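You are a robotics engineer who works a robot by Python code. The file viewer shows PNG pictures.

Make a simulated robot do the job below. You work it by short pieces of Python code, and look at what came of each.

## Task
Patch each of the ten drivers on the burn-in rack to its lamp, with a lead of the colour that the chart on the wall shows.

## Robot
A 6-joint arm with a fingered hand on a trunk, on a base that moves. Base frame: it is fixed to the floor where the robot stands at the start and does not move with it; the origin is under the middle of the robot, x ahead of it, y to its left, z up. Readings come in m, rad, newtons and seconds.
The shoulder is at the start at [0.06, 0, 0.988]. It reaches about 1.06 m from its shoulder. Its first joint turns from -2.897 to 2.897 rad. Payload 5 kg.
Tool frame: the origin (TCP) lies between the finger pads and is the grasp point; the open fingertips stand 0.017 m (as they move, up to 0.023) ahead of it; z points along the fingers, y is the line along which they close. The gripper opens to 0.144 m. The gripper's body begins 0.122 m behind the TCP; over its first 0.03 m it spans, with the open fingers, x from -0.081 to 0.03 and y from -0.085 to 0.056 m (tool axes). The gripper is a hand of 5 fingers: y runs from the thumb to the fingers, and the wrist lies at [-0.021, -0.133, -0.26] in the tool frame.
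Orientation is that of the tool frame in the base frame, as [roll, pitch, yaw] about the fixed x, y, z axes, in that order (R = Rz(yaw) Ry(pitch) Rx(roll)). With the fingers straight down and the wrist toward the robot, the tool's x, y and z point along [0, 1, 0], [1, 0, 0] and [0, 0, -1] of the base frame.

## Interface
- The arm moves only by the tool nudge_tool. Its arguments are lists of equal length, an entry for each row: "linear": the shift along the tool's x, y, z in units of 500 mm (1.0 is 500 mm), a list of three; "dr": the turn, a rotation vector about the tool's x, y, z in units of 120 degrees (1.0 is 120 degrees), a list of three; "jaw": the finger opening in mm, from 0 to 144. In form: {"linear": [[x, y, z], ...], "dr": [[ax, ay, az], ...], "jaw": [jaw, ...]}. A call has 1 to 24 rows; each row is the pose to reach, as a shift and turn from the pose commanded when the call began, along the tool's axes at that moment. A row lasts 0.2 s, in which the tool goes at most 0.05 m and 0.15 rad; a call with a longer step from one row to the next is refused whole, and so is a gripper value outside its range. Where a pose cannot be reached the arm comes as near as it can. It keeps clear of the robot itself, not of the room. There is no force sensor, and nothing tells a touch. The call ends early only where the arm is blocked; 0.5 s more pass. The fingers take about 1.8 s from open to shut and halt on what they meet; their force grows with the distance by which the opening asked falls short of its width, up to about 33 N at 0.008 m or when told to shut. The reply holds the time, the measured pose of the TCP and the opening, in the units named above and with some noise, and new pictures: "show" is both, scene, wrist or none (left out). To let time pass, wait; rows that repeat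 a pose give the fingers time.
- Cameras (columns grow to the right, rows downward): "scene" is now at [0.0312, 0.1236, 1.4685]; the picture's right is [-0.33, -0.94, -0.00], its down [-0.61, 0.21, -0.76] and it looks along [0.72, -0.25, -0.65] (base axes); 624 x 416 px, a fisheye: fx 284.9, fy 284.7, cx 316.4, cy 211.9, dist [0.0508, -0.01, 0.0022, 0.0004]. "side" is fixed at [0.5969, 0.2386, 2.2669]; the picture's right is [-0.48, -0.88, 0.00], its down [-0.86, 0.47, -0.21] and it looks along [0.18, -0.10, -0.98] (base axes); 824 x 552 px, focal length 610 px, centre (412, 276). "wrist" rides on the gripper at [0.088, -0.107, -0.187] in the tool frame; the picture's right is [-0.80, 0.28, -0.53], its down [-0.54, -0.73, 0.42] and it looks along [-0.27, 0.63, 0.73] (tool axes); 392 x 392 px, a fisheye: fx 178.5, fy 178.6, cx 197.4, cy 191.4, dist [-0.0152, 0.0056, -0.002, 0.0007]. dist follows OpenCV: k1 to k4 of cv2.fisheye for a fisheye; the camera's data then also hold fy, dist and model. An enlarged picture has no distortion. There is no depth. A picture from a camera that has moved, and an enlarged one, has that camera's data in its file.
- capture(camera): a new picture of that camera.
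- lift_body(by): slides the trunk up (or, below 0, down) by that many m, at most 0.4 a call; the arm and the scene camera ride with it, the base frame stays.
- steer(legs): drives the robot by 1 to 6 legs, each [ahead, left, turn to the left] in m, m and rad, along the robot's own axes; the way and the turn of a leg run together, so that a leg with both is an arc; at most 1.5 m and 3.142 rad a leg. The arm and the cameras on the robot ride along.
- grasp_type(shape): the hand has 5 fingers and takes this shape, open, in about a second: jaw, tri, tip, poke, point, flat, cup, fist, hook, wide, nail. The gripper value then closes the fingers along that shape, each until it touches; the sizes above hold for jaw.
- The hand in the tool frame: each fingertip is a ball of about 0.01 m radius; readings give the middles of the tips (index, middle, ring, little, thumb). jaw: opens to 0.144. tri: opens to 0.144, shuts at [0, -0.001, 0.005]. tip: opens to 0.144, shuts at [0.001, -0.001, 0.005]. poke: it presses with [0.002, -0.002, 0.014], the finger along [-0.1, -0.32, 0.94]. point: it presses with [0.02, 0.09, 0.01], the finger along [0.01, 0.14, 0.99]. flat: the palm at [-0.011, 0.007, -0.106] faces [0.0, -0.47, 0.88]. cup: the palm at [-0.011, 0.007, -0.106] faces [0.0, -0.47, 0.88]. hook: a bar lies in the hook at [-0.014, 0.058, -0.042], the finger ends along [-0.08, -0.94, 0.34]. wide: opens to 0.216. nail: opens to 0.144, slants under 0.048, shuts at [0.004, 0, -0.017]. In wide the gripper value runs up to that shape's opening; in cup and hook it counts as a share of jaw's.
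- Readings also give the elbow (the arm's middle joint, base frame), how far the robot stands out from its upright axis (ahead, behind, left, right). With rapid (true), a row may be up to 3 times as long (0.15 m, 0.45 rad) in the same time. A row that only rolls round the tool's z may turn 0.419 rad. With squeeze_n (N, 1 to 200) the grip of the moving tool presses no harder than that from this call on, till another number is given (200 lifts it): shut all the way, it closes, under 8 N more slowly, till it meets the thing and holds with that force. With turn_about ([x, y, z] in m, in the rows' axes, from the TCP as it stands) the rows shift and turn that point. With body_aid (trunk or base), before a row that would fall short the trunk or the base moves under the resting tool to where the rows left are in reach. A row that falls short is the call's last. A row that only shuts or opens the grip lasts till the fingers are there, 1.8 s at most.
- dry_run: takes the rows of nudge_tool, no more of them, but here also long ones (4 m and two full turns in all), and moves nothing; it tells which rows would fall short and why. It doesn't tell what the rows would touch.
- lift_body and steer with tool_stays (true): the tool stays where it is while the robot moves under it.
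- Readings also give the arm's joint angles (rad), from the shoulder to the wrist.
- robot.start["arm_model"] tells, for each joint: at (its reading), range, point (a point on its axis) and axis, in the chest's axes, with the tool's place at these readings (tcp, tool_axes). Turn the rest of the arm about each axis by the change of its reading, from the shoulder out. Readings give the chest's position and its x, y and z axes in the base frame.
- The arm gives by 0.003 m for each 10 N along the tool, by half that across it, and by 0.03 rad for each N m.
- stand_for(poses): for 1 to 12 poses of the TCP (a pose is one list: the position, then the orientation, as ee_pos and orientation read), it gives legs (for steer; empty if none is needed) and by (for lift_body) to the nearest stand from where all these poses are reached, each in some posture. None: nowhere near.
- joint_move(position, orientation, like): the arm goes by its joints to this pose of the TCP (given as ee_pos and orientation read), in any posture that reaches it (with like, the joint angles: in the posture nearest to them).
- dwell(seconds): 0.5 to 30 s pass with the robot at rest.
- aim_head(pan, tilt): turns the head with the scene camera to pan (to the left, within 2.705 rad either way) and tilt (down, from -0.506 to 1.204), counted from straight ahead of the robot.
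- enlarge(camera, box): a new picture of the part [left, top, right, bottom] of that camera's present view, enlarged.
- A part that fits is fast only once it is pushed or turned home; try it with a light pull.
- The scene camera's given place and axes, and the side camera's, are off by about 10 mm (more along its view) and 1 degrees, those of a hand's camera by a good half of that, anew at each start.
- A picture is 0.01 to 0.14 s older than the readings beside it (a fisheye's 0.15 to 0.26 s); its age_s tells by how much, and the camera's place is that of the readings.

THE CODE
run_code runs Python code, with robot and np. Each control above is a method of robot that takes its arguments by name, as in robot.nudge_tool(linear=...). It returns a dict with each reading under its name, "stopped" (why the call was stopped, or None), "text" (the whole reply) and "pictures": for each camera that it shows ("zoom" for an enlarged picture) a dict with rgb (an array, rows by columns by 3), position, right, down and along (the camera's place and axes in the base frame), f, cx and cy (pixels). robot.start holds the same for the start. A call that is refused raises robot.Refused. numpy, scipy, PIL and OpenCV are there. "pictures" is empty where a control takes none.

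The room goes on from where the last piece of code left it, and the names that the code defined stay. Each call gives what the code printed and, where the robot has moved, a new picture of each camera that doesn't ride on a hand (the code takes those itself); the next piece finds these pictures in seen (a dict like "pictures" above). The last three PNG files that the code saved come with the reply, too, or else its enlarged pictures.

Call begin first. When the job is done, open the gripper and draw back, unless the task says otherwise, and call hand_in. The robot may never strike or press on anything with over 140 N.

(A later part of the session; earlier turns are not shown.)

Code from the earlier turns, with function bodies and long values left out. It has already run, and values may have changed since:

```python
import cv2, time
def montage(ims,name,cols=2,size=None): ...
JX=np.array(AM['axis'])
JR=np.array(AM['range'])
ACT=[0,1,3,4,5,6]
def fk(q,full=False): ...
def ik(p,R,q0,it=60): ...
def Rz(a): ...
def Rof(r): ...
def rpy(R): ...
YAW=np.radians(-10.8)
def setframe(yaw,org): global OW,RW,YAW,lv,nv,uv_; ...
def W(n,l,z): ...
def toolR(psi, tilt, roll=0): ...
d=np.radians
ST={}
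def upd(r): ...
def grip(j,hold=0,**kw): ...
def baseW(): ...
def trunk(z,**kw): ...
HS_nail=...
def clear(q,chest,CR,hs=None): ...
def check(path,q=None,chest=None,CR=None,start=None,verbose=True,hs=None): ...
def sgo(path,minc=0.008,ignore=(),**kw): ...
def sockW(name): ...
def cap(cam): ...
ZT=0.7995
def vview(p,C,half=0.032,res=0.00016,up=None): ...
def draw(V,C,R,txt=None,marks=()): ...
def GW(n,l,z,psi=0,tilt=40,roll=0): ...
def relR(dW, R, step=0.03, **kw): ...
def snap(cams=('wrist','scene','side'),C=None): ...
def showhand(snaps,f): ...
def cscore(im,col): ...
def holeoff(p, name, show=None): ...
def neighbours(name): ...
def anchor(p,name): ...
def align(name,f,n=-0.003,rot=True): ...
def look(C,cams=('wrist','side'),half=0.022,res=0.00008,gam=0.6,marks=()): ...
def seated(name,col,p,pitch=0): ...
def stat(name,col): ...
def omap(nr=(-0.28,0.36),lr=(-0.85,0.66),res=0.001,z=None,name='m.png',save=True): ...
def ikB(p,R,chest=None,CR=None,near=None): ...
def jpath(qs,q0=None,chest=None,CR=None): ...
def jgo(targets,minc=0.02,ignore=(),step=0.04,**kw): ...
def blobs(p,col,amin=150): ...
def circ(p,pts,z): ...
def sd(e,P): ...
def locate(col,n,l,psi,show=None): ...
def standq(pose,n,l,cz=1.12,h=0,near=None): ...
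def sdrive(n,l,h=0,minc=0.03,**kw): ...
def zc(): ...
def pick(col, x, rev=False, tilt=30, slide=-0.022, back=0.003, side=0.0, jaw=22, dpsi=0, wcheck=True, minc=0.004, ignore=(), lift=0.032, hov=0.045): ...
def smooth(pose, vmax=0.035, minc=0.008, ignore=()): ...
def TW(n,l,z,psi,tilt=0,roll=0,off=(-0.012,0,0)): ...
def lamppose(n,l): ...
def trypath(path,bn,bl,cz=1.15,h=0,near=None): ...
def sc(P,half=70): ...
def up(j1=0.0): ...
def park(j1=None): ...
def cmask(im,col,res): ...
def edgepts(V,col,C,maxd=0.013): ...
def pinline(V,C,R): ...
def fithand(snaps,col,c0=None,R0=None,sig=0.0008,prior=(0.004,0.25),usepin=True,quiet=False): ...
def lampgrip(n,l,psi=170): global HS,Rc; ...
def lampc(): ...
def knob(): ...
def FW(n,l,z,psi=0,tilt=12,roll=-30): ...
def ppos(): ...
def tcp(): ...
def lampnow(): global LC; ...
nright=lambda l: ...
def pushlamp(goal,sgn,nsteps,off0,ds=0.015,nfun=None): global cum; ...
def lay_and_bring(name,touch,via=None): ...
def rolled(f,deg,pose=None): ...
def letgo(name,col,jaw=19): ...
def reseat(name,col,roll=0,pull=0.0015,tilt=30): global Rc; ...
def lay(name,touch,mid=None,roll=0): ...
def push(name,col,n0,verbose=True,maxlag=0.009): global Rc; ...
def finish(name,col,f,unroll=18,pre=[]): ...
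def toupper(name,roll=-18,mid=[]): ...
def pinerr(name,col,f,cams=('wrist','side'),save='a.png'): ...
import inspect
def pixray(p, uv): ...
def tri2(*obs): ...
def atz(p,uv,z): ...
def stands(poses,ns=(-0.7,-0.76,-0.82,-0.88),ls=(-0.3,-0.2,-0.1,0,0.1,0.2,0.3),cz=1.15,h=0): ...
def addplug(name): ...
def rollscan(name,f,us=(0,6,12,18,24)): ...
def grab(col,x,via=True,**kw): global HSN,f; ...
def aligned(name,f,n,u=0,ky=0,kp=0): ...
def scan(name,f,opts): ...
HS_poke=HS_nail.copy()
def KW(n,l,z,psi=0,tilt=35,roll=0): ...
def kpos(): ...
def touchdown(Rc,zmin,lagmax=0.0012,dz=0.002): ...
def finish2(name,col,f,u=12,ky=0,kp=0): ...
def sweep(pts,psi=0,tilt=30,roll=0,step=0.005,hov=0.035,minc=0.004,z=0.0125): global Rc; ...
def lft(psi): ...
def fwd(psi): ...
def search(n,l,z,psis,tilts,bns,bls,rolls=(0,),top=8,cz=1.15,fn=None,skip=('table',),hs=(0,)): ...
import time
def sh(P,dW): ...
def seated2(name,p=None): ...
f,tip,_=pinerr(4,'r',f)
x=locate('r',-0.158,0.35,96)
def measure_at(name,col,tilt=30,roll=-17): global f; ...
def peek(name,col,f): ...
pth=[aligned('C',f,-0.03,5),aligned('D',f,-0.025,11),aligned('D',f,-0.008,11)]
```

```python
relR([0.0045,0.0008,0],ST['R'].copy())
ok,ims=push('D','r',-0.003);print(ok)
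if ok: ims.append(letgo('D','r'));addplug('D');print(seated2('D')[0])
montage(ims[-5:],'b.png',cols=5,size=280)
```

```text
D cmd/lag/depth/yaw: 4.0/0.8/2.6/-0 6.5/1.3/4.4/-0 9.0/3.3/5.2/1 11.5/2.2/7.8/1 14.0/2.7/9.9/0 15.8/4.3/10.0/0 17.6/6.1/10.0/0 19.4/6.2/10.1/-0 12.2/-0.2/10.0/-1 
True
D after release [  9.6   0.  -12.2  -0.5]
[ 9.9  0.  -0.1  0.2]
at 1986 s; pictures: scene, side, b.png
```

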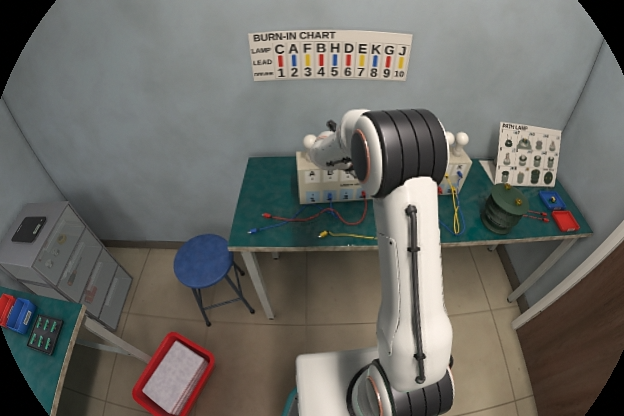

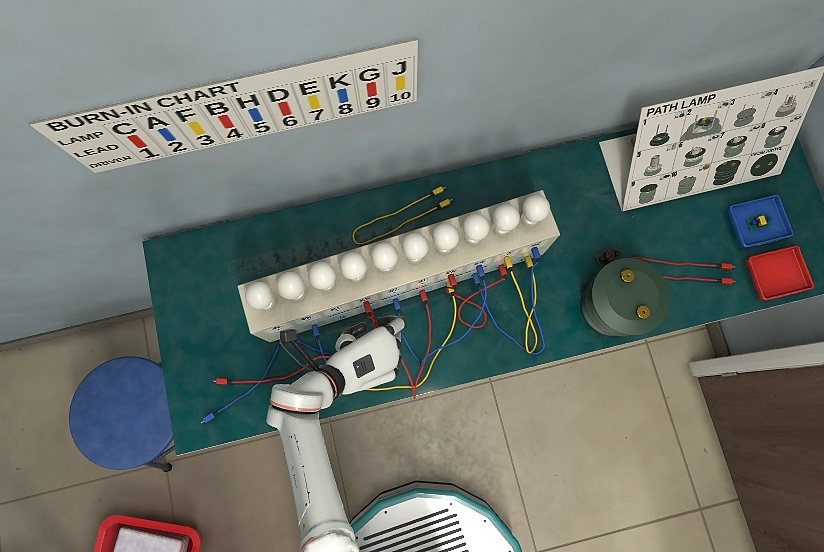

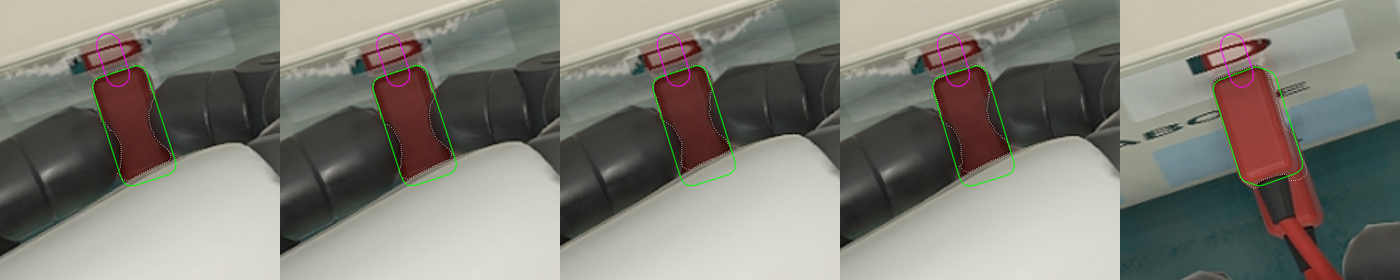

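```python
sgo([GW(-0.12,0.11,1.08,0,40)]);park(1.1)
o=omap((-0.28,0.1),(-0.36,0.62),0.0007)
x=locate('y',-0.162,0.277,120);print(x)
```

```text
[ -0.1629   0.2763   0.806  118.4796   0.224 ]
at 1994 s; pictures: scene, side, m.png
```

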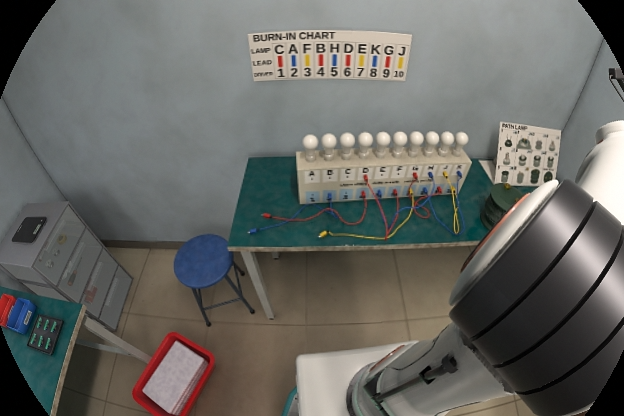

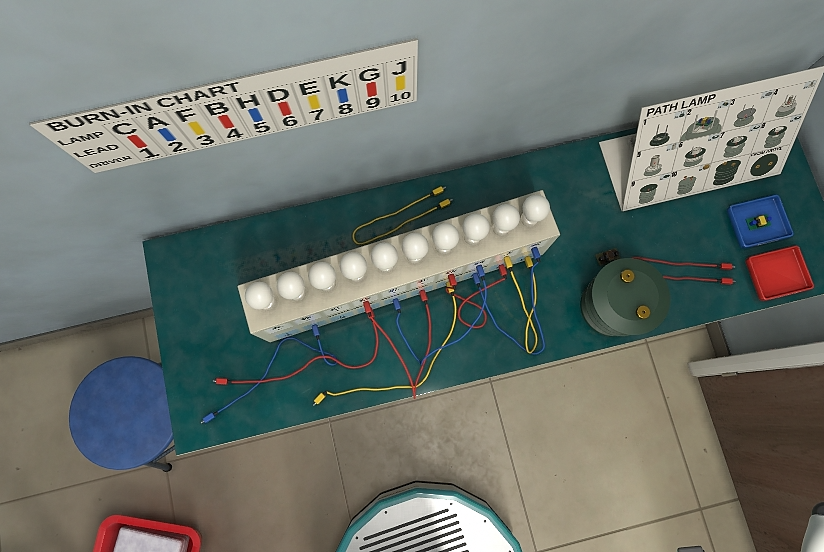

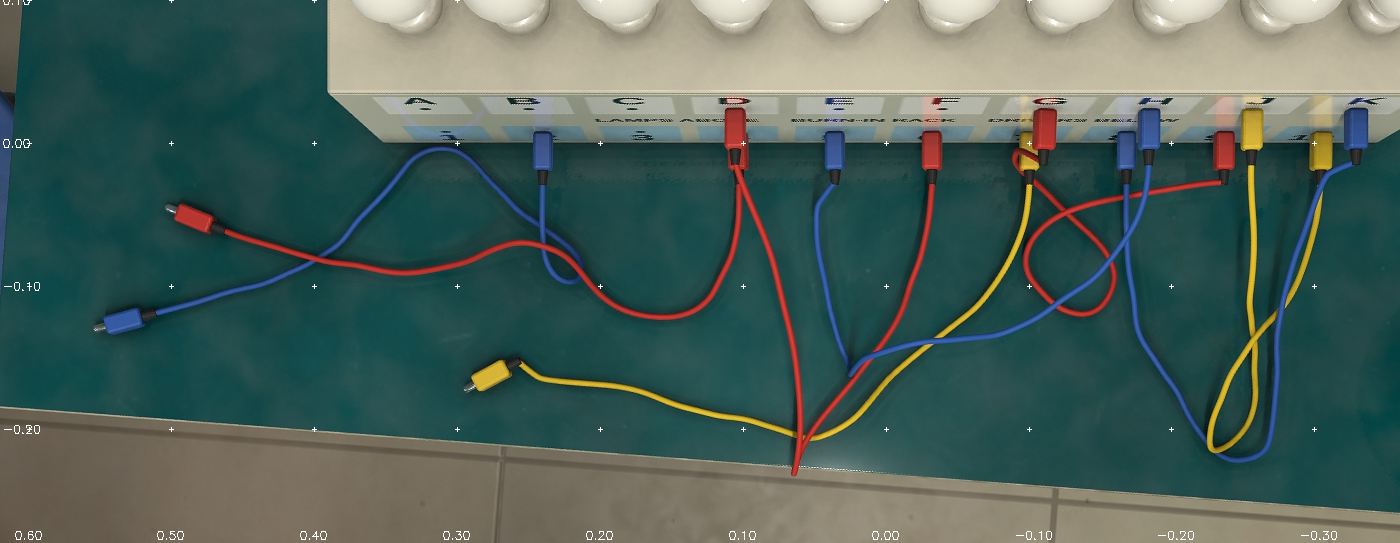

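```python
up(0.2)
grab('y',x,tilt=30,dpsi=-4)
pth=[GW(-0.24,0.23,0.86,110,30),GW(-0.30,0.12,0.88,100,30),GW(-0.31,0.03,0.93,90,33)]
check(pth)
```

```text
wrist-side diff mm [1.4 0.8] 1.8 res 0.1
land 0.0137 down 0.0127 xy err [ 1.7 -0.8] rot [0.003 0.002 0.002]
gap 0.0125 0.0074
in hand(2 views): ctr(a,left,up) [4.2 0.5 2.5] roll,pitchdown,yawleft [-3.4 -0.6  4.8] offs [-0.1  0.4] pins [(0.2, 4.9), (0.0, 6.1)]
ik True jump 0.08 lim [2.04 1.25 0.39 1.22 1.8  1.17] j6 -0.9 {'table': (0.035, 'h0')}
at 2013 s; pictures: scene, side, a.png
```

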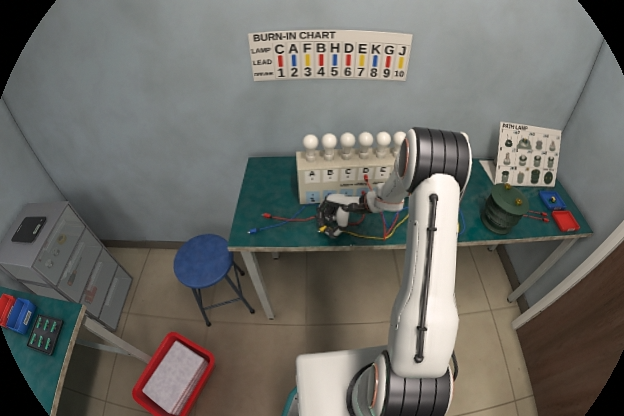

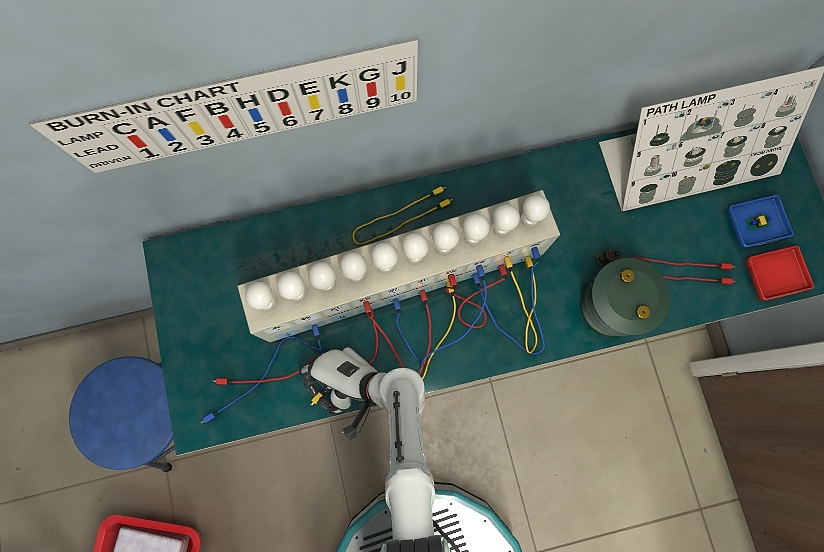

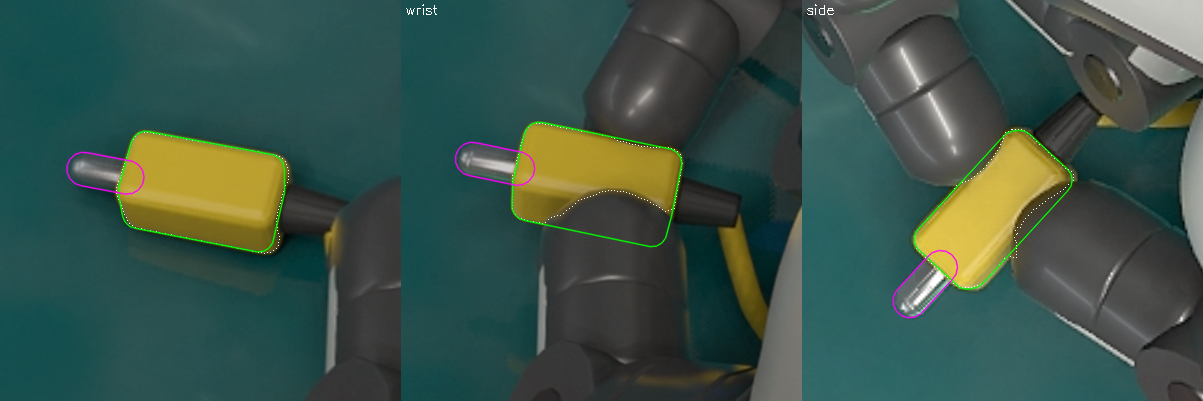

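```python
sgo(pth,step=0.015)
jgo([GW(-0.27,0.0,1.03,50,45),GW(-0.17,0.0,1.05,5,42)],step=0.02)
s=sockW('E')
sgo([GW(-0.12,s[1]-0.02,1.02,0,36),GW(-0.07,s[1]-0.022,s[2]+0.025,0,30,-8),GW(-0.04,s[1]-0.02,s[2]+0.005,0,30,-15)],step=0.015,minc=0.004)
grip(0,hold=1,squeeze_n=33)
f,tip,_=pinerr('E','y',f)
scan('E',f,[(14,0,0),(17,0,0),(20,0,0),(23,0,0)])
```

```text
in hand(2 views): ctr(a,left,up) [ 5.7  1.3 -1.3] roll,pitchdown,yawleft [-2.8 -0.3  5. ] offs [ 0.1 -0.1] pins [(-0.3, 4.2), (0.2, 4.9)]
anchored tip rel. hole (n,l,z) mm [-11.2 -18.1   1.6] axis yaw/pitch-up deg [ 4.9 -1. ]
(14, 0, 0) {'rack': (0.007, 'h5'), 'pD': (0.007, 'h5')}
(17, 0, 0) {'rack': (0.007, 'h5'), 'pD': (0.009, 'h5')}
(20, 0, 0) {'rack': (0.007, 'h5'), 'pD': (0.011, 'h5')}
(23, 0, 0) {'rack': (0.007, 'h5'), 'pD': (0.014, 'h5')}
at 2031 s; pictures: scene, side, a.png
```

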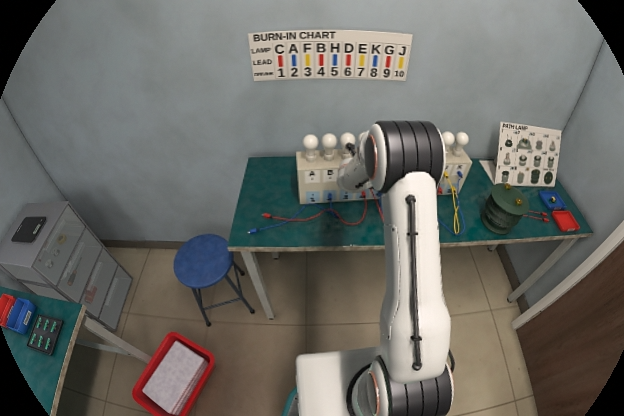

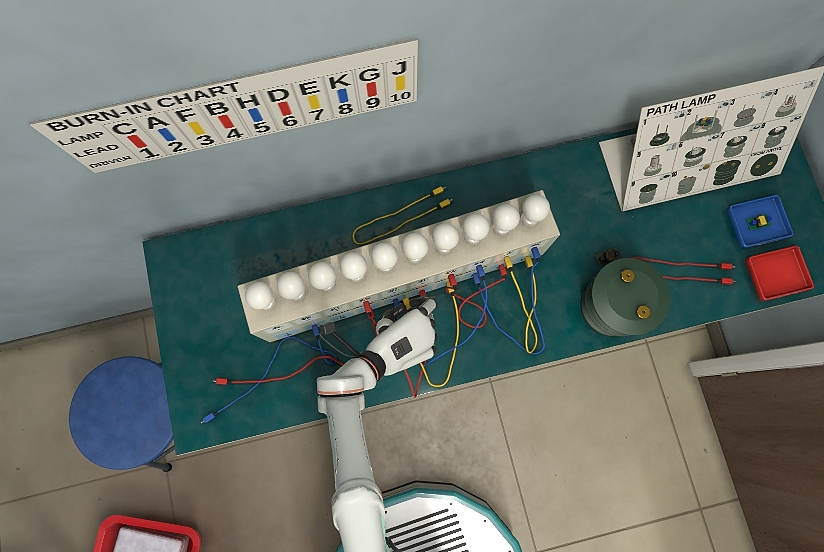

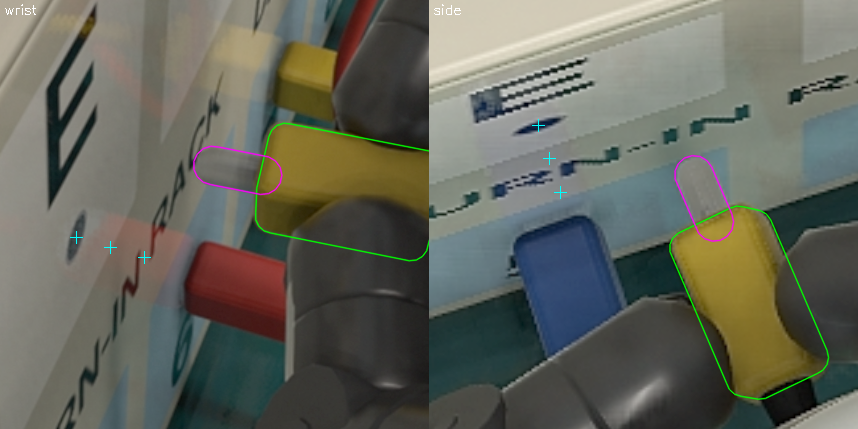

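```python
ok=finish2('E','y',f,17,0,0);print(ok)
if ok:
    sgo([GW(-0.12,0.05,1.08,0,40)]);park(1.1)
    o=omap((-0.28,0.36),(-0.85,0.66),0.001)
```

```text
E cmd/lag/depth/yaw: 4.0/1.2/4.2/4 6.5/2.0/4.5/-1 9.0/3.6/5.0/-3 11.5/3.4/7.8/1 14.0/3.5/9.6/0 15.8/5.7/9.6/0 17.6/6.8/9.6/0 9.8/1.2/9.8/-1 
E after release [ 9.8 -2.2 -1.2  0.1]
True
at 2051 s; pictures: scene, side, b.png, m.png
```

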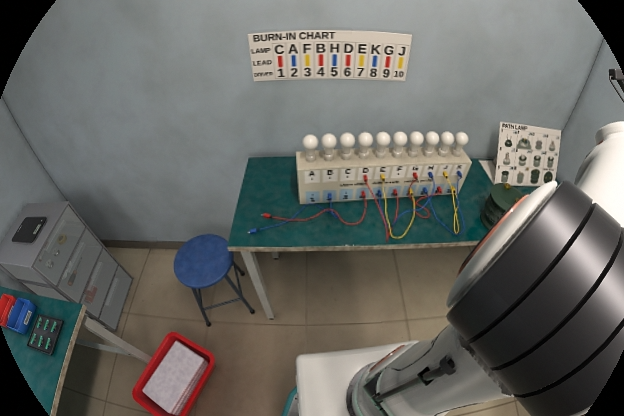

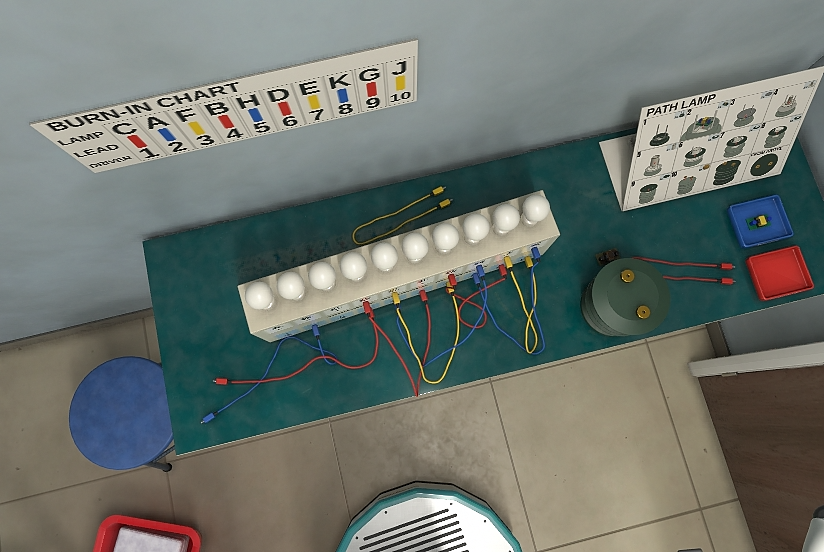

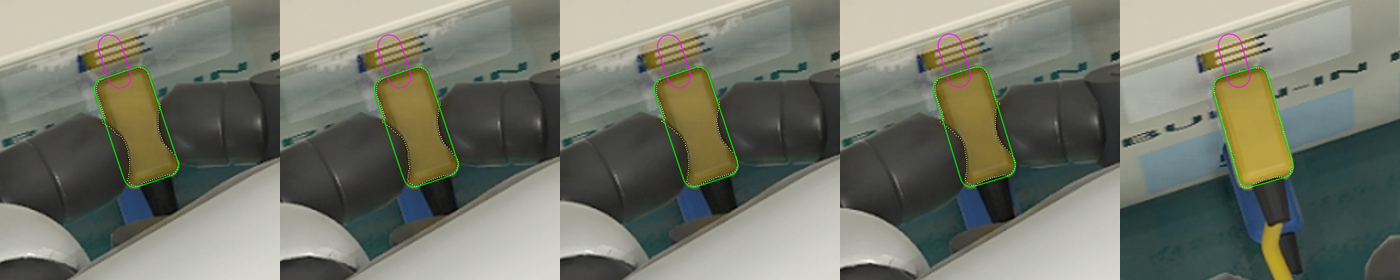

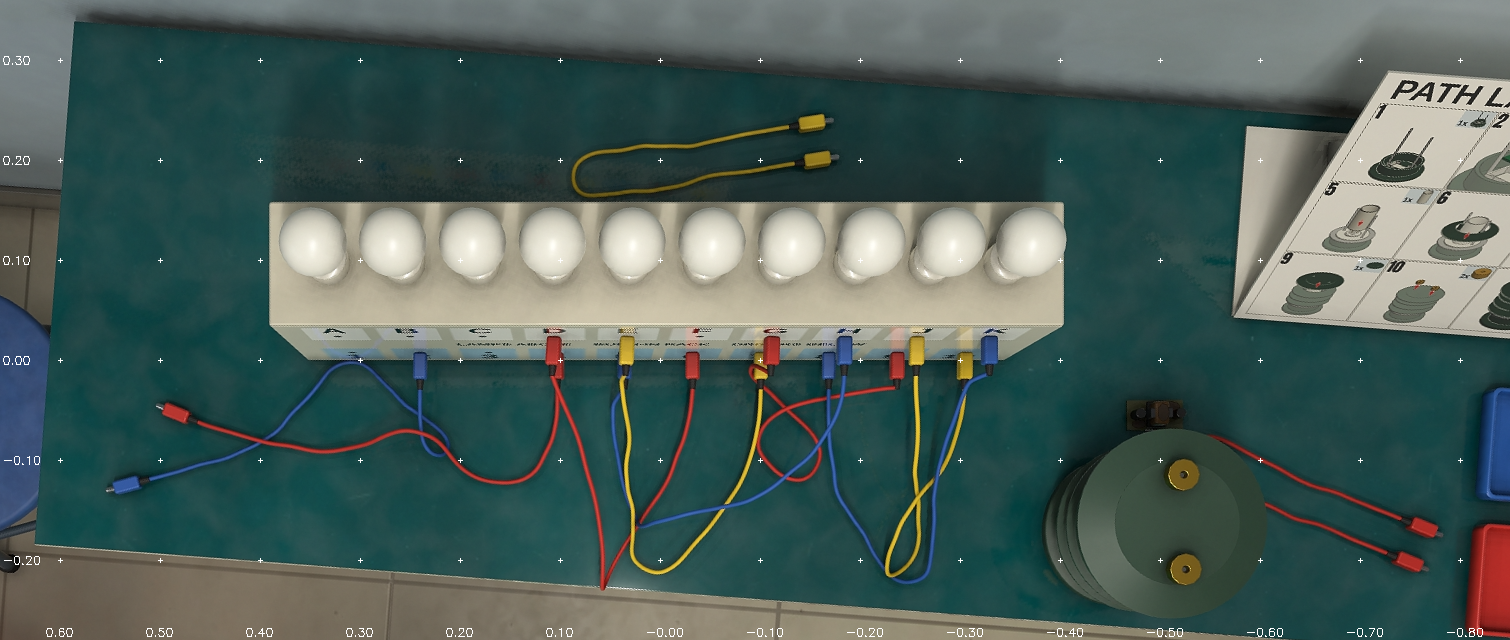

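```python
HS=HS_poke
t0=time.time()
r=search(0.195,0.06,ZT+0.012,[0,20,40,60,80,100],[-15,0,15],[-0.6],[0.0,0.25],rolls=(10,20,30,40),top=14,fn=KW,cz=1.175)
print(time.time()-t0)
HS=HS_nail
```

```text
(100, 0, 20, -0.6, 0.25, 0, 'bulbs', (0.002, 'fore'), np.float64(0.17))
(40, 15, 40, -0.6, 0.0, 0, 'bulbs', (-0.005, 'fore'), np.float64(0.21))
(40, -15, 10, -0.6, 0.25, 0, 'bulbs', (0.001, 'fore'), np.float64(0.06))
(100, 15, 10, -0.6, 0.0, 0, 'bulbs', (-0.02, 'fore'), np.float64(0.38))
(0, 0, 40, -0.6, 0.25, 0, 'wall', (-0.012, 'h25'), np.float64(0.2))
(60, -15, 10, -0.6, 0.25, 0, 'bulbs', (-0.011, 'fore'), np.float64(0.16))
(20, 0, 10, -0.6, 0.25, 0, 'bulbs', (-0.008, 'fore'), np.float64(0.06))
(60, -15, 10, -0.6, 0.0, 0, 'bulbs', (-0.011, 'fore'), np.float64(0.12))
(0, 0, 40, -0.6, 0.0, 0, 'wall', (-0.012, 'h25'), np.float64(0.12))
(20, 15, 40, -0.6, 0.25, 0, 'bulbs', (-0.018, 'fore'), np.float64(0.22))
(20, 0, 40, -0.6, 0.0, 0, 'wall', (-0.016, 'h25'), np.float64(0.15))
(20, 15, 40, -0.6, 0.0, 0, 'rack', (-0.014, 'h22'), np.float64(0.11))
(100, 15, 10, -0.6, 0.25, 0, 'bulbs', (-0.029, 'fore'), np.float64(0.45))
(100, 0, 10, -0.6, 0.25, 0, 'bulbs', (-0.026, 'fore'), np.float64(0.32))
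11.049012422561646
at 2051 s; pictures: none, as the robot has not moved
```

```python
print(JR,ACT)
p,R,pts,_=fk(ST['q'],True);print([np.round(R.T@(a-p),3) for a in pts]);print([round(np.linalg.norm(b-a),3) for a,b in zip(pts,pts[1:])])
print(ST['r']['text'][:700])
```

```text
[[-2.8623  2.8623]
 [-1.4661  2.0595]
 [ 0.      0.    ]
 [ 0.0349  2.5656]
 [-2.8623  2.8623]
 [-2.8623  2.8623]
 [-3.002   3.002 ]] [0, 1, 3, 4, 5, 6]
[array([-0.344, -0.468, -0.685]), array([-0.216, -0.355, -0.672]), array([ 0.052, -0.121, -0.666]), array([ 0.048, -0.108, -0.529]), array([-0.021, -0.133, -0.26 ]), array([-0.021, -0.091, -0.204])]
[np.float64(0.172), np.float64(0.356), np.float64(0.137), np.float64(0.279), np.float64(0.07)]
t: 2051.4
ee_pos: [0.2541, -0.1958, 1.5953]
orientation: [1.466, -0.846, 0.468]
finger_gap: 0.0203
shape: nail
fingertips: [[0.0035, 0.0195, -0.0152], [-0.0124, -0.0049, -0.0673], [-0.0342, -0.0105, -0.0791], [-0.0505, -0.0123, -0.0869], [0.0032, -0.021, -0.0179]]
joint angles: [1.101, -0.162, 0.0, 1.911, 0.805, -0.902, 0.599]
elbow: [0.1164, 0.4633, 1.507]
joints allow a turn about the tool's z of: [1.571, -4.189]
trunk travel left (down, up): [-0.56, 0.03]
robot x, y, heading: [0.0673, 0.457, -0.173]
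stands out: [0.341, 0.319, 0.319, 0.623]
chest position: [0.0643, 0.4565, 1.1513]
chest axes: [[0.9847, -0.174, 0.0], [0.174, 0.9847, 0.0005], [-0.0001, -0.0005, 1.0]]
head pan, tilt: [-0.098,
at 2051 s; pictures: none, as the robot has not moved
```

```python
def ikP(p,R,chest=None,CR=None,near=None):
    chest=ST['chest'] if chest is None else chest;CR=ST['CR'] if CR is None else CR
    pc=CR.T@(p-chest);RR=CR.T@R;j1=-np.arctan2(pc[1],pc[0]-0.06)*np.sign(-JX[0][2])
    seeds=([near] if near is not None else [])+[np.array([j1,0.6,0,1.5,0,1.0,j7]) for j7 in(-2,0,2)]
    for q0 in seeds:
        q,ok=ik(pc,RR,q0,40)
        if ok and q[5]>0.05: return q
def searchP(n,l,z,psis,tilts,rolls,bases,top=8,cz=1.175,fn=None,skip=('table',)):
    out=[];fn=fn or GW
    for psi in psis:
      for t in tilts:
        for ro in rolls:
          P=fn(n,l,z,psi,t,ro)
          for bn,bl in bases:
                ch=W(bn,bl,cz);CR=Rz(YAW);q=ikP(*P,ch,CR)
                if q is None: continue
                c={k:v for k,v in clear(q,ch,CR).items() if k not in skip};ks=sorted(c,key=lambda k:c[k][0]);k=ks[0]
                m=min(np.minimum(q-JR[:,0],JR[:,1]-q)[ACT].min(),q[5])
                out.append((min(c[k][0],0.04)+0.05*min(m,0.4),psi,t,ro,bn,bl,k,c[k],ks[1],c[ks[1]],round(float(m),2),q[ACT].round(2).tolist()))
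    out.sort(key=lambda o:-o[0])
    for o in out[:top]: print(o[1:])
    return out
HS=HS_poke;t0=time.time()
r=searchP(0.195,0.06,ZT+0.012,[0,20,40,60,80,100,120],[-15,0,15],(10,20,30,40),[(-0.6,0.1)],top=14,fn=KW)
print(time.time()-t0)
HS=HS_nail
```

```text
(40, 0, 30, -0.6, 0.1, 'bulbs', (0.02, 'fore'), 'wall', (0.02, 'h25'), 0.81, [0.09, 1.2, 0.85, -0.43, 1.19, 0.51])
(40, -15, 20, -0.6, 0.1, 'wall', (0.013, 'h18'), 'bulbs', (0.014, 'fore'), 0.65, [-0.03, 1.29, 0.69, -0.8, 1.38, 0.55])
(60, -15, 20, -0.6, 0.1, 'wall', (0.012, 'h18'), 'bulbs', (0.015, 'fore'), 0.85, [-0.03, 1.19, 0.88, -0.72, 1.12, 0.35])
(20, 0, 20, -0.6, 0.1, 'bulbs', (0.007, 'fore'), 'rack', (0.012, 'h22'), 0.96, [0.01, 1.1, 1.05, -0.64, 1.07, 1.12])
(100, 0, 20, -0.6, 0.1, 'bulbs', (0.007, 'fore'), 'wall', (0.014, 'h19'), 0.84, [0.1, 1.11, 1.02, -0.1, 0.84, -0.58])
(60, 0, 30, -0.6, 0.1, 'wall', (0.006, 'h18'), 'bulbs', (0.021, 'fore'), 0.73, [0.09, 1.24, 0.77, -0.39, 1.2, 0.13])
(80, -15, 20, -0.6, 0.1, 'bulbs', (0.006, 'fore'), 'wall', (0.017, 'h19'), 0.9, [-0.02, 1.11, 1.03, -0.62, 0.9, 0.07])
(40, 0, 20, -0.6, 0.1, 'bulbs', (0.005, 'fore'), 'rack', (0.028, 'h22'), 0.93, [0.03, 1.07, 1.1, -0.55, 0.93, 0.79])
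(60, 0, 20, -0.6, 0.1, 'bulbs', (0.005, 'fore'), 'wall', (0.026, 'h18'), 0.82, [0.06, 1.07, 1.11, -0.42, 0.82, 0.39])
(80, 0, 20, -0.6, 0.1, 'bulbs', (0.005, 'fore'), 'wall', (0.021, 'h18'), 0.79, [0.08, 1.08, 1.09, -0.25, 0.79, -0.09])
(80, 15, 30, -0.6, 0.1, 'wall', (0.005, 'h18'), 'bulbs', (0.009, 'fore'), 0.73, [0.18, 1.26, 0.77, -0.07, 1.16, -0.3])
(40, -15, 10, -0.6, 0.1, 'bulbs', (0.002, 'fore'), 'wall', (0.028, 'h18'), 0.89, [-0.09, 1.17, 0.94, -0.95, 1.19, 0.86])
(100, -15, 20, -0.6, 0.1, 'bulbs', (0.002, 'h25'), 'rack', (0.012, 'h25'), 0.73, [0.0, 1.06, 1.13, -0.45, 0.73, -0.31])
(20, 0, 30, -0.6, 0.1, 'wall', (0.001, 'h25'), 'bulbs', (0.016, 'fore'), 0.88, [0.08, 1.17, 0.91, -0.46, 1.19, 0.88])
1.2238500118255615
at 2051 s; pictures: none, as the robot has not moved
```

```python
upd(robot.grasp_type(shape='point'));print(ST['tips'])
HS_point=HS_poke.copy();tp=np.array(ST['tips'][0])
HS_point[:4]=[[*tp,0.01],[0.019,0.083,-0.025,0.012],[0.017,0.07,-0.057,0.013],[0.015,0.045,-0.1,0.017]]
HS=HS_point;PK=tp.copy()
r=searchP(0.195,0.06,ZT+0.012,[0,20,30,40,60,80,100],[-15,-8,0,8],(20,30,40),[(-0.6,0.2)],top=14,fn=KW)
```

```text
[[ 0.0197  0.0907 -0.0005]
 [-0.013  -0.0113 -0.0742]
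 [-0.0347 -0.0148 -0.081 ]
 [-0.0542 -0.0149 -0.0881]
 [ 0.0264  0.0478 -0.0402]]
(60, -15, 40, -0.6, 0.2, 'rack', (0.025, 'h6'), 'wall', (0.043, 'h18'), 0.54, [0.15, 1.29, 0.58, -0.69, 1.67, -0.25])
(40, -15, 40, -0.6, 0.2, 'rack', (0.024, 'h16'), 'wall', (0.027, 'h25'), 0.38, [0.16, 1.37, 0.42, -0.71, 1.83, -0.01])
(60, -8, 40, -0.6, 0.2, 'rack', (0.02, 'h6'), 'bulbs', (0.047, 'h6'), 0.67, [0.19, 1.22, 0.7, -0.55, 1.55, -0.18])
(60, 0, 40, -0.6, 0.2, 'rack', (0.015, 'h6'), 'bulbs', (0.032, 'wrist'), 0.79, [0.24, 1.16, 0.82, -0.4, 1.44, -0.13])
(40, -8, 40, -0.6, 0.2, 'rack', (0.013, 'h16'), 'wall', (0.036, 'h25'), 0.67, [0.19, 1.21, 0.71, -0.53, 1.58, 0.14])
(80, -15, 40, -0.6, 0.2, 'rack', (0.013, 'h6'), 'bulbs', (0.04, 'h6'), 0.66, [0.15, 1.22, 0.69, -0.66, 1.51, -0.51])
(100, 0, 40, -0.6, 0.2, 'rack', (0.013, 'h6'), 'wall', (0.036, 'h19'), 0.46, [0.24, 1.33, 0.5, -0.51, 1.63, -0.9])
(80, -8, 40, -0.6, 0.2, 'rack', (0.012, 'h6'), 'bulbs', (0.039, 'h6'), 0.65, [0.19, 1.23, 0.69, -0.56, 1.52, -0.51])
(40, -15, 30, -0.6, 0.2, 'rack', (0.011, 'h16'), 'bulbs', (0.035, 'wrist'), 0.88, [0.1, 1.11, 0.92, -0.66, 1.39, 0.34])
(100, -8, 40, -0.6, 0.2, 'rack', (0.011, 'h6'), 'bulbs', (0.028, 'h25'), 0.63, [0.2, 1.24, 0.67, -0.55, 1.48, -0.84])
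(80, 0, 40, -0.6, 0.2, 'rack', (0.01, 'h6'), 'bulbs', (0.037, 'h6'), 0.65, [0.24, 1.23, 0.69, -0.45, 1.52, -0.51])
(30, -15, 30, -0.6, 0.2, 'rack', (0.008, 'h16'), 'wall', (0.032, 'h25'), 0.79, [0.1, 1.16, 0.83, -0.68, 1.49, 0.46])
(100, -15, 40, -0.6, 0.2, 'rack', (0.008, 'h6'), 'bulbs', (0.015, 'h25'), 0.75, [0.16, 1.18, 0.79, -0.61, 1.37, -0.79])
(20, -15, 30, -0.6, 0.2, 'rack', (0.007, 'h16'), 'wall', (0.008, 'h25'), 0.68, [0.1, 1.22, 0.71, -0.7, 1.6, 0.57])
at 2053 s; pictures: scene, side
```

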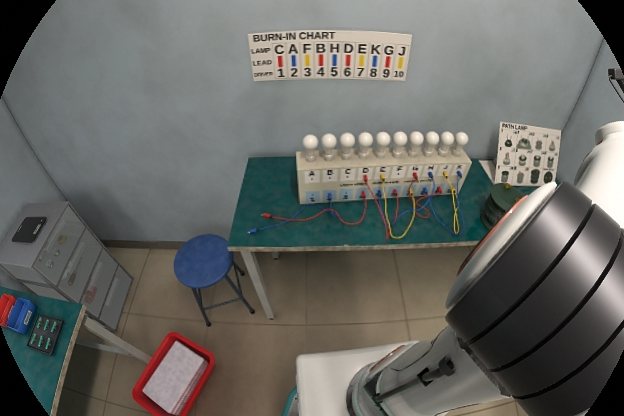

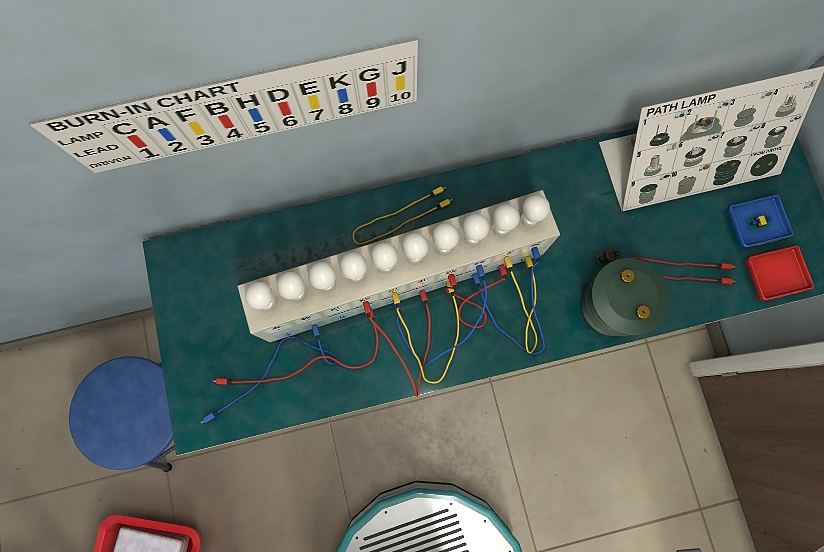

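```python
HS_point[4:7]=[[0.026,0.048,-0.04,0.011],[0.024,0.012,-0.052,0.013],[0.015,-0.035,-0.08,0.02]];HS=HS_point
O=(60,-12,40)
path=[KW(0.15,0.06,1.15,*O),KW(0.195,0.06,1.05,*O),KW(0.195,0.06,ZT+0.012,*O),KW(0.2,0.45,ZT+0.012,*O),KW(0.17,0.54,ZT+0.012,*O),KW(0.02,0.56,ZT+0.012,*O)]
for bn,bl in ((-0.6,0.2),(-0.59,0.28),(-0.58,0.3)):
    ch=W(bn,bl,1.175);CR=Rz(YAW);q=ikP(*path[0],ch,CR);print(bn,bl,None if q is None else q.round(2),end=' ')
    if q is not None: check(path[1:],q=q,chest=ch,CR=CR)
P0=KW(-0.12,0.2,1.18,*O);q0=ikP(*P0);print(q0,{k:v for k,v in clear(q0,ST['chest'],ST['CR']).items() if v[0]<0.15})
print([n for n in ('rpy','R2rpy','eul') if n in globals()])
```

```text
-0.6 0.2 None -0.59 0.28 None -0.58 0.3 None [-0.0153  0.5981  0.      0.8148 -0.998   2.3453 -0.4886] {}
['rpy']
at 2053 s; pictures: none, as the robot has not moved
```

```python
path=[KW(0.0,0.54,1.0,*O),KW(0.16,0.52,0.87,*O),KW(0.2,0.45,0.85,*O),KW(0.195,0.06,0.84,*O),KW(0.193,0.06,ZT+0.012,*O),KW(0.2,0.45,ZT+0.012,*O),KW(0.17,0.54,ZT+0.012,*O),KW(0.02,0.56,ZT+0.012,*O)]
for bn,bl in ((-0.6,0.2),(-0.59,0.28),(-0.58,0.3),(-0.58,0.35)):
  for cz in (1.175,1.12):
    ch=W(bn,bl,cz);CR=Rz(YAW);q=ikP(*path[0],ch,CR);print(bn,bl,cz,None if q is None else q.round(2),end=' ')
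    if q is not None: check(path[1:],q=q,chest=ch,CR=CR)
    else: print()
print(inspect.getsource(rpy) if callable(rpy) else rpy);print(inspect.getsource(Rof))
```

```text
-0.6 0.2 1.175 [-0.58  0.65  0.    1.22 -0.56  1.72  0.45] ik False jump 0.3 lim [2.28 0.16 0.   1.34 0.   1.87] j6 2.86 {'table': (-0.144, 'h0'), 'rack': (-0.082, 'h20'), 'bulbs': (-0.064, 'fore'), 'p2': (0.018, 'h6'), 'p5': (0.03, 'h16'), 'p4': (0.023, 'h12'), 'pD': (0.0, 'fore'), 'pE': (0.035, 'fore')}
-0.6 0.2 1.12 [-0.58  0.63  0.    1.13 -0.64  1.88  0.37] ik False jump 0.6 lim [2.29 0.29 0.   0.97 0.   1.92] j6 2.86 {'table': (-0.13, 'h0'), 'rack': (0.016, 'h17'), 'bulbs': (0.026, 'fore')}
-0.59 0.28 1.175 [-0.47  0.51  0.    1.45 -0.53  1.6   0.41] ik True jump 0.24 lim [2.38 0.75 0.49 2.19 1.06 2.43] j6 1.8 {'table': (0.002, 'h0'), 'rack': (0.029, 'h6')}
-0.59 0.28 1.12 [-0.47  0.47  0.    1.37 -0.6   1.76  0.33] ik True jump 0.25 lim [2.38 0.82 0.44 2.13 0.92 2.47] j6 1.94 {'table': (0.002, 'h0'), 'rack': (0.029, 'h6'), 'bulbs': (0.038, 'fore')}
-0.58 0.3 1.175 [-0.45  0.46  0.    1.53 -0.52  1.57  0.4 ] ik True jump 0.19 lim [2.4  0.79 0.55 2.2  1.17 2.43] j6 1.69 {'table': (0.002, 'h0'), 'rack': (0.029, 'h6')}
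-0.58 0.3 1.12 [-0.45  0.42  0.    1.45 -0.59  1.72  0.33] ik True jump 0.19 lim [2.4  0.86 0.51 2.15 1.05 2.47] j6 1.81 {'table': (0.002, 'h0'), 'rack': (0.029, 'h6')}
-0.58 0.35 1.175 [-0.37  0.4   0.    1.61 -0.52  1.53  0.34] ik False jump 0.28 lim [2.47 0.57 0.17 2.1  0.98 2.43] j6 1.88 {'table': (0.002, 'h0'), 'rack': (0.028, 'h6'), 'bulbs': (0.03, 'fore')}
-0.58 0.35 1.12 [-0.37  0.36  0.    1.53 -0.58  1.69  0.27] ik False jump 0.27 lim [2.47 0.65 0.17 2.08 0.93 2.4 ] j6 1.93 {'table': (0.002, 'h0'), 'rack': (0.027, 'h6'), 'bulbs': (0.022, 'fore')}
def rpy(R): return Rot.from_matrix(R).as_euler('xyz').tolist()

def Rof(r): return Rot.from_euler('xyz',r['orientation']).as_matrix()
at 2053 s; pictures: none, as the robot has not moved
```

```python
up(-0.2)
P0=KW(-0.22,0.45,1.08,*O);q0=ikP(*P0);print(q0.round(2))
pp,w=jpath([q0]);print({k:v for k,v in w.items() if v[0]<0.2})
r=upd(robot.joint_move(position=P0[0].tolist(),orientation=rpy(P0[1]),like=q0.tolist()))
print(ST['q'],kpos())
trunk(1.17)
sdrive(-0.577,0.29);print(baseW(),kpos())
check(path)
```

```text
[-0.45  0.42  0.    1.33 -0.66  1.89  0.25]
{}
[-0.454  0.412  0.     1.335 -0.663  1.885  0.258] [-0.2192  0.4498  1.08  ]
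[-0.5807  0.2856  0.2361] [0.0064 0.5368 1.1   ]
ik True jump 0.19 lim [2.38 0.83 0.61 2.19 0.97 2.42] j6 1.9 {'table': (0.002, 'h0'), 'rack': (0.029, 'h6')}
at 2066 s; pictures: scene, side
```

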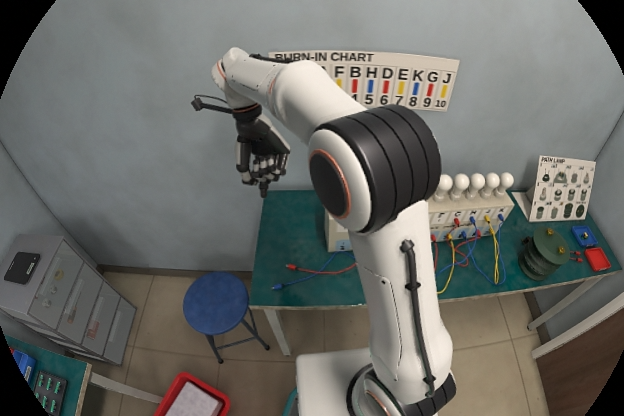

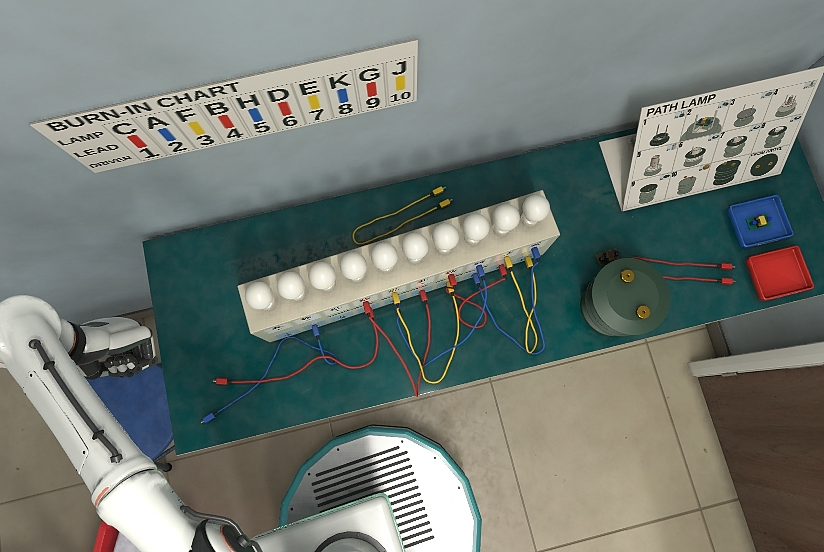

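```python
sgo(path[:3]+[KW(0.2,0.3,0.86,*O)],step=0.02,minc=0.015)
print(kpos(),ST['q'])
p=cap('wrist');montage([cv2.resize(p['rgb'],(600,600)),cv2.resize(sc((0.1,0.3,1.1),70),(600,600))],'a.png',cols=2,size=600)
```

```text
[0.1992 0.2993 0.8604] [-0.03   1.038  0.     0.894 -0.597  1.592 -0.009]
at 2074 s; pictures: scene, side, a.png
```

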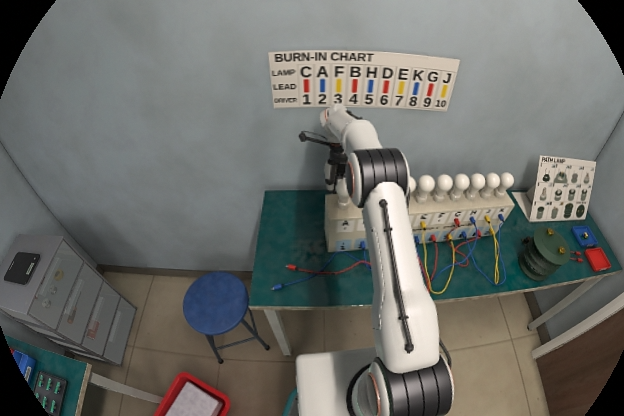

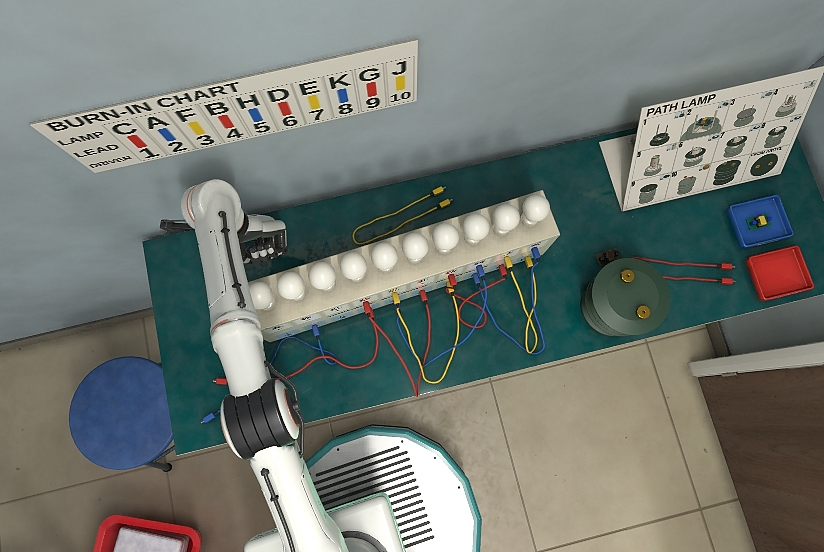

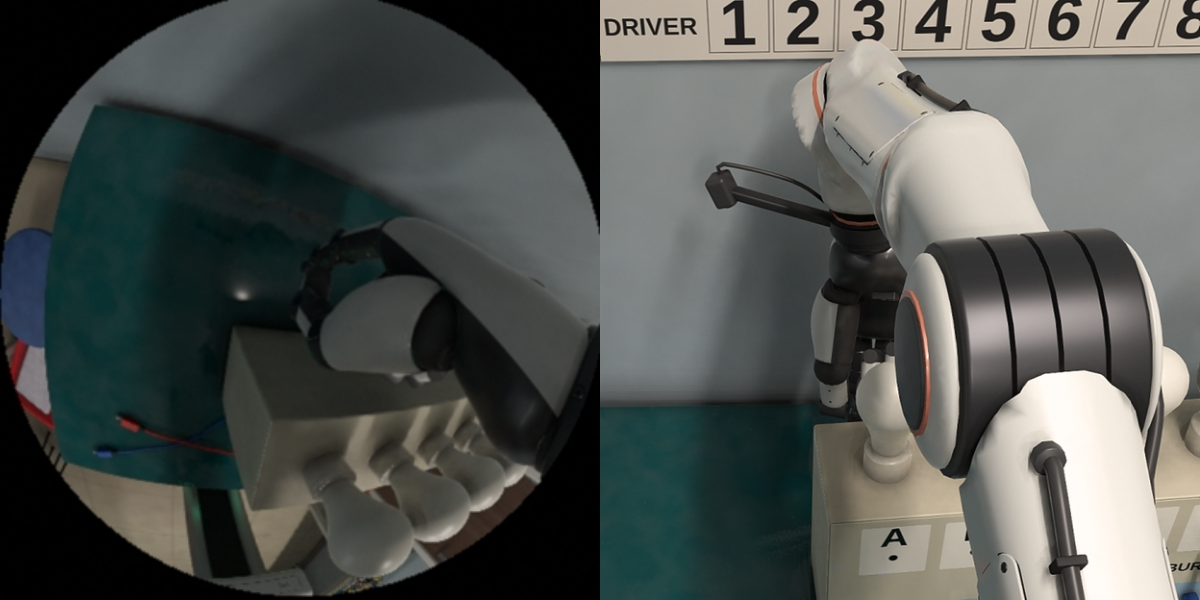

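```python
sgo([KW(0.195,0.1,0.85,*O),KW(0.19,0.05,0.835,*O)],step=0.015,minc=0.015)
Rc=toolR(*[d(a) for a in O]);k=kpos();print(k)
relR([0.189-k[0],0.05-k[1],ZT+0.0118-k[2]],Rc,step=0.005);print(kpos()-[0,0,ZT])
relR([0.004,0.10,0],Rc,step=0.006);print(kpos()-[0,0,ZT])
```

```text
[0.1905 0.0501 0.8339]
[0.1897 0.0497 0.0121]
[0.1938 0.1501 0.0135]
at 2084 s; pictures: scene, side
```

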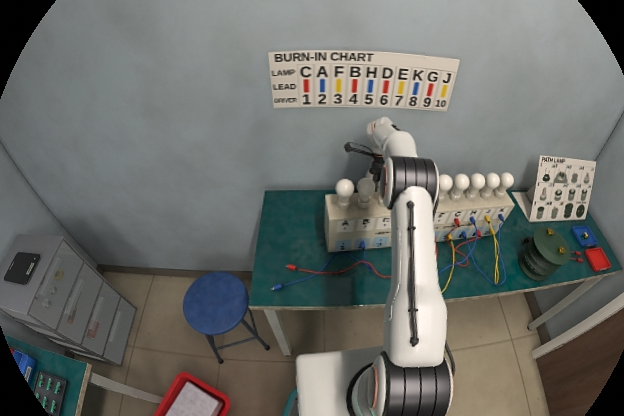

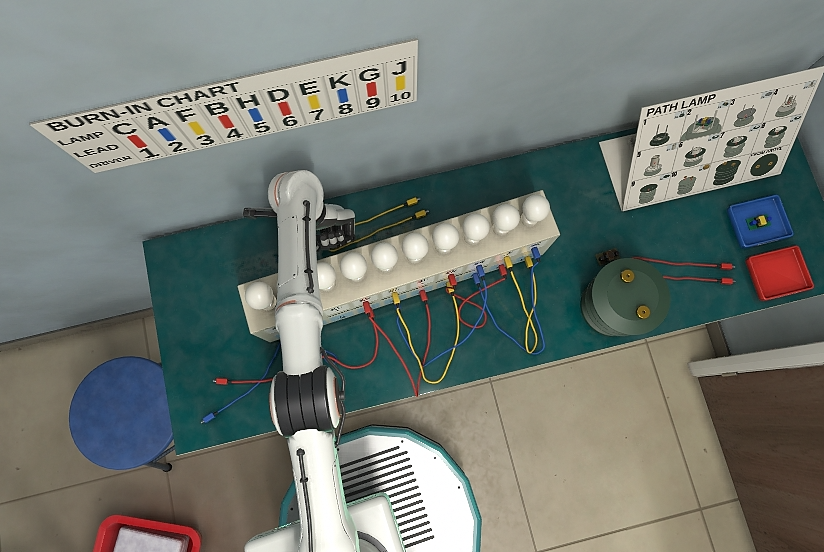

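```python
def dragto(pts,z=0.012,seg=0.07,step=0.007):
    for p in pts:
        while True:
            k=kpos();e=np.array(p)-k[:2];D=np.linalg.norm(e)
            if D<0.004: break
            e*=min(1,seg/D);dz=np.clip(ZT+z-k[2],-0.001,0.001)*0.7
            relR([*e,dz],Rc,step=step)
    print(kpos()-[0,0,ZT])
pts=[(0.21,0.35),(0.24,0.5),(0.235,0.555),(0.19,0.58),(0.0,0.585)]
r=check([KW(*p,ZT+0.012,*O) for p in pts])
dragto(pts[:4] if r['ok'] else pts[:2])
```

```text
ik False jump 1.78 lim [2.33 0.19 0.   0.96 0.   1.8 ] j6 2.86 {'table': (-0.134, 'h0'), 'rack': (0.023, 'h0')}
[0.2367 0.5001 0.0151]
at 2121 s; pictures: scene, side
```

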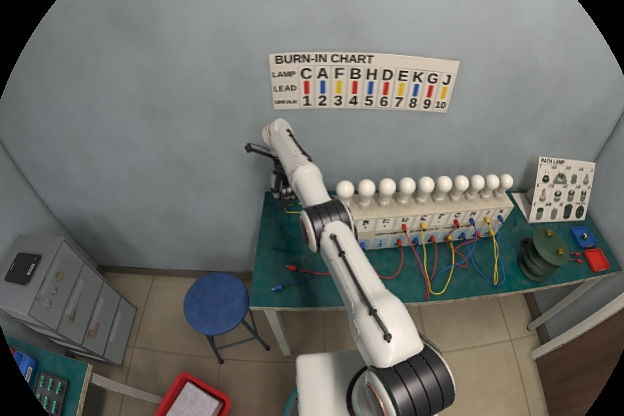

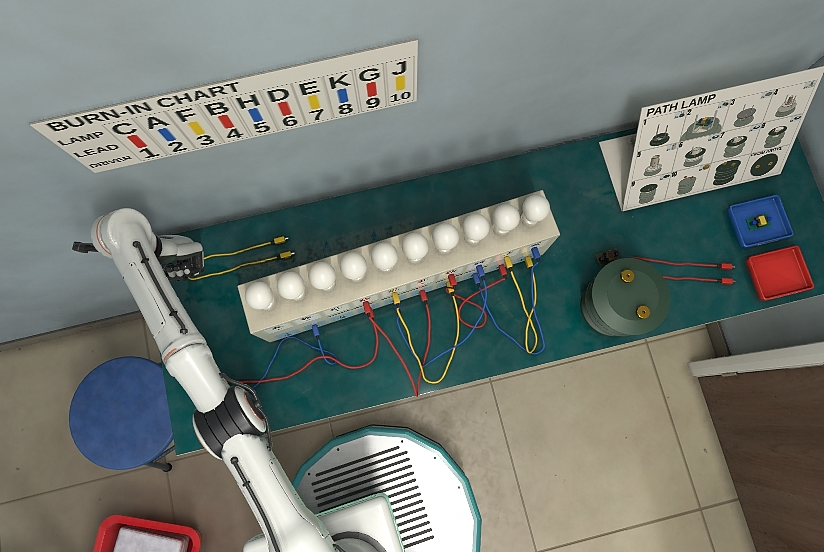

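```python
print(kpos()-[0,0,ZT],ST['q'])
pts=[(0.205,0.55),(0.16,0.575),(0.0,0.58)]
r=check([KW(*p,ZT+0.012,*O) for p in pts])
if r['ok']:
    relR([0,0,np.clip(ZT+0.012-kpos()[2],-0.002,0.002)],Rc)
    dragto(pts)
    relR([0.004,-0.002,0.04],Rc,step=0.012);sgo([KW(-0.1,0.6,0.98,*O)])
    o=omap((-0.15,0.36),(0.1,0.66),0.0006)
```

```text
[0.2367 0.5001 0.0151] [-0.269  1.461  0.     0.237 -0.635  1.85   0.122]
ik False jump 1.8 lim [2.34 0.18 0.   0.95 0.   1.78] j6 2.86 {'table': (-0.14, 'h0'), 'rack': (0.016, 'h0')}
at 2121 s; pictures: none, as the robot has not moved
```

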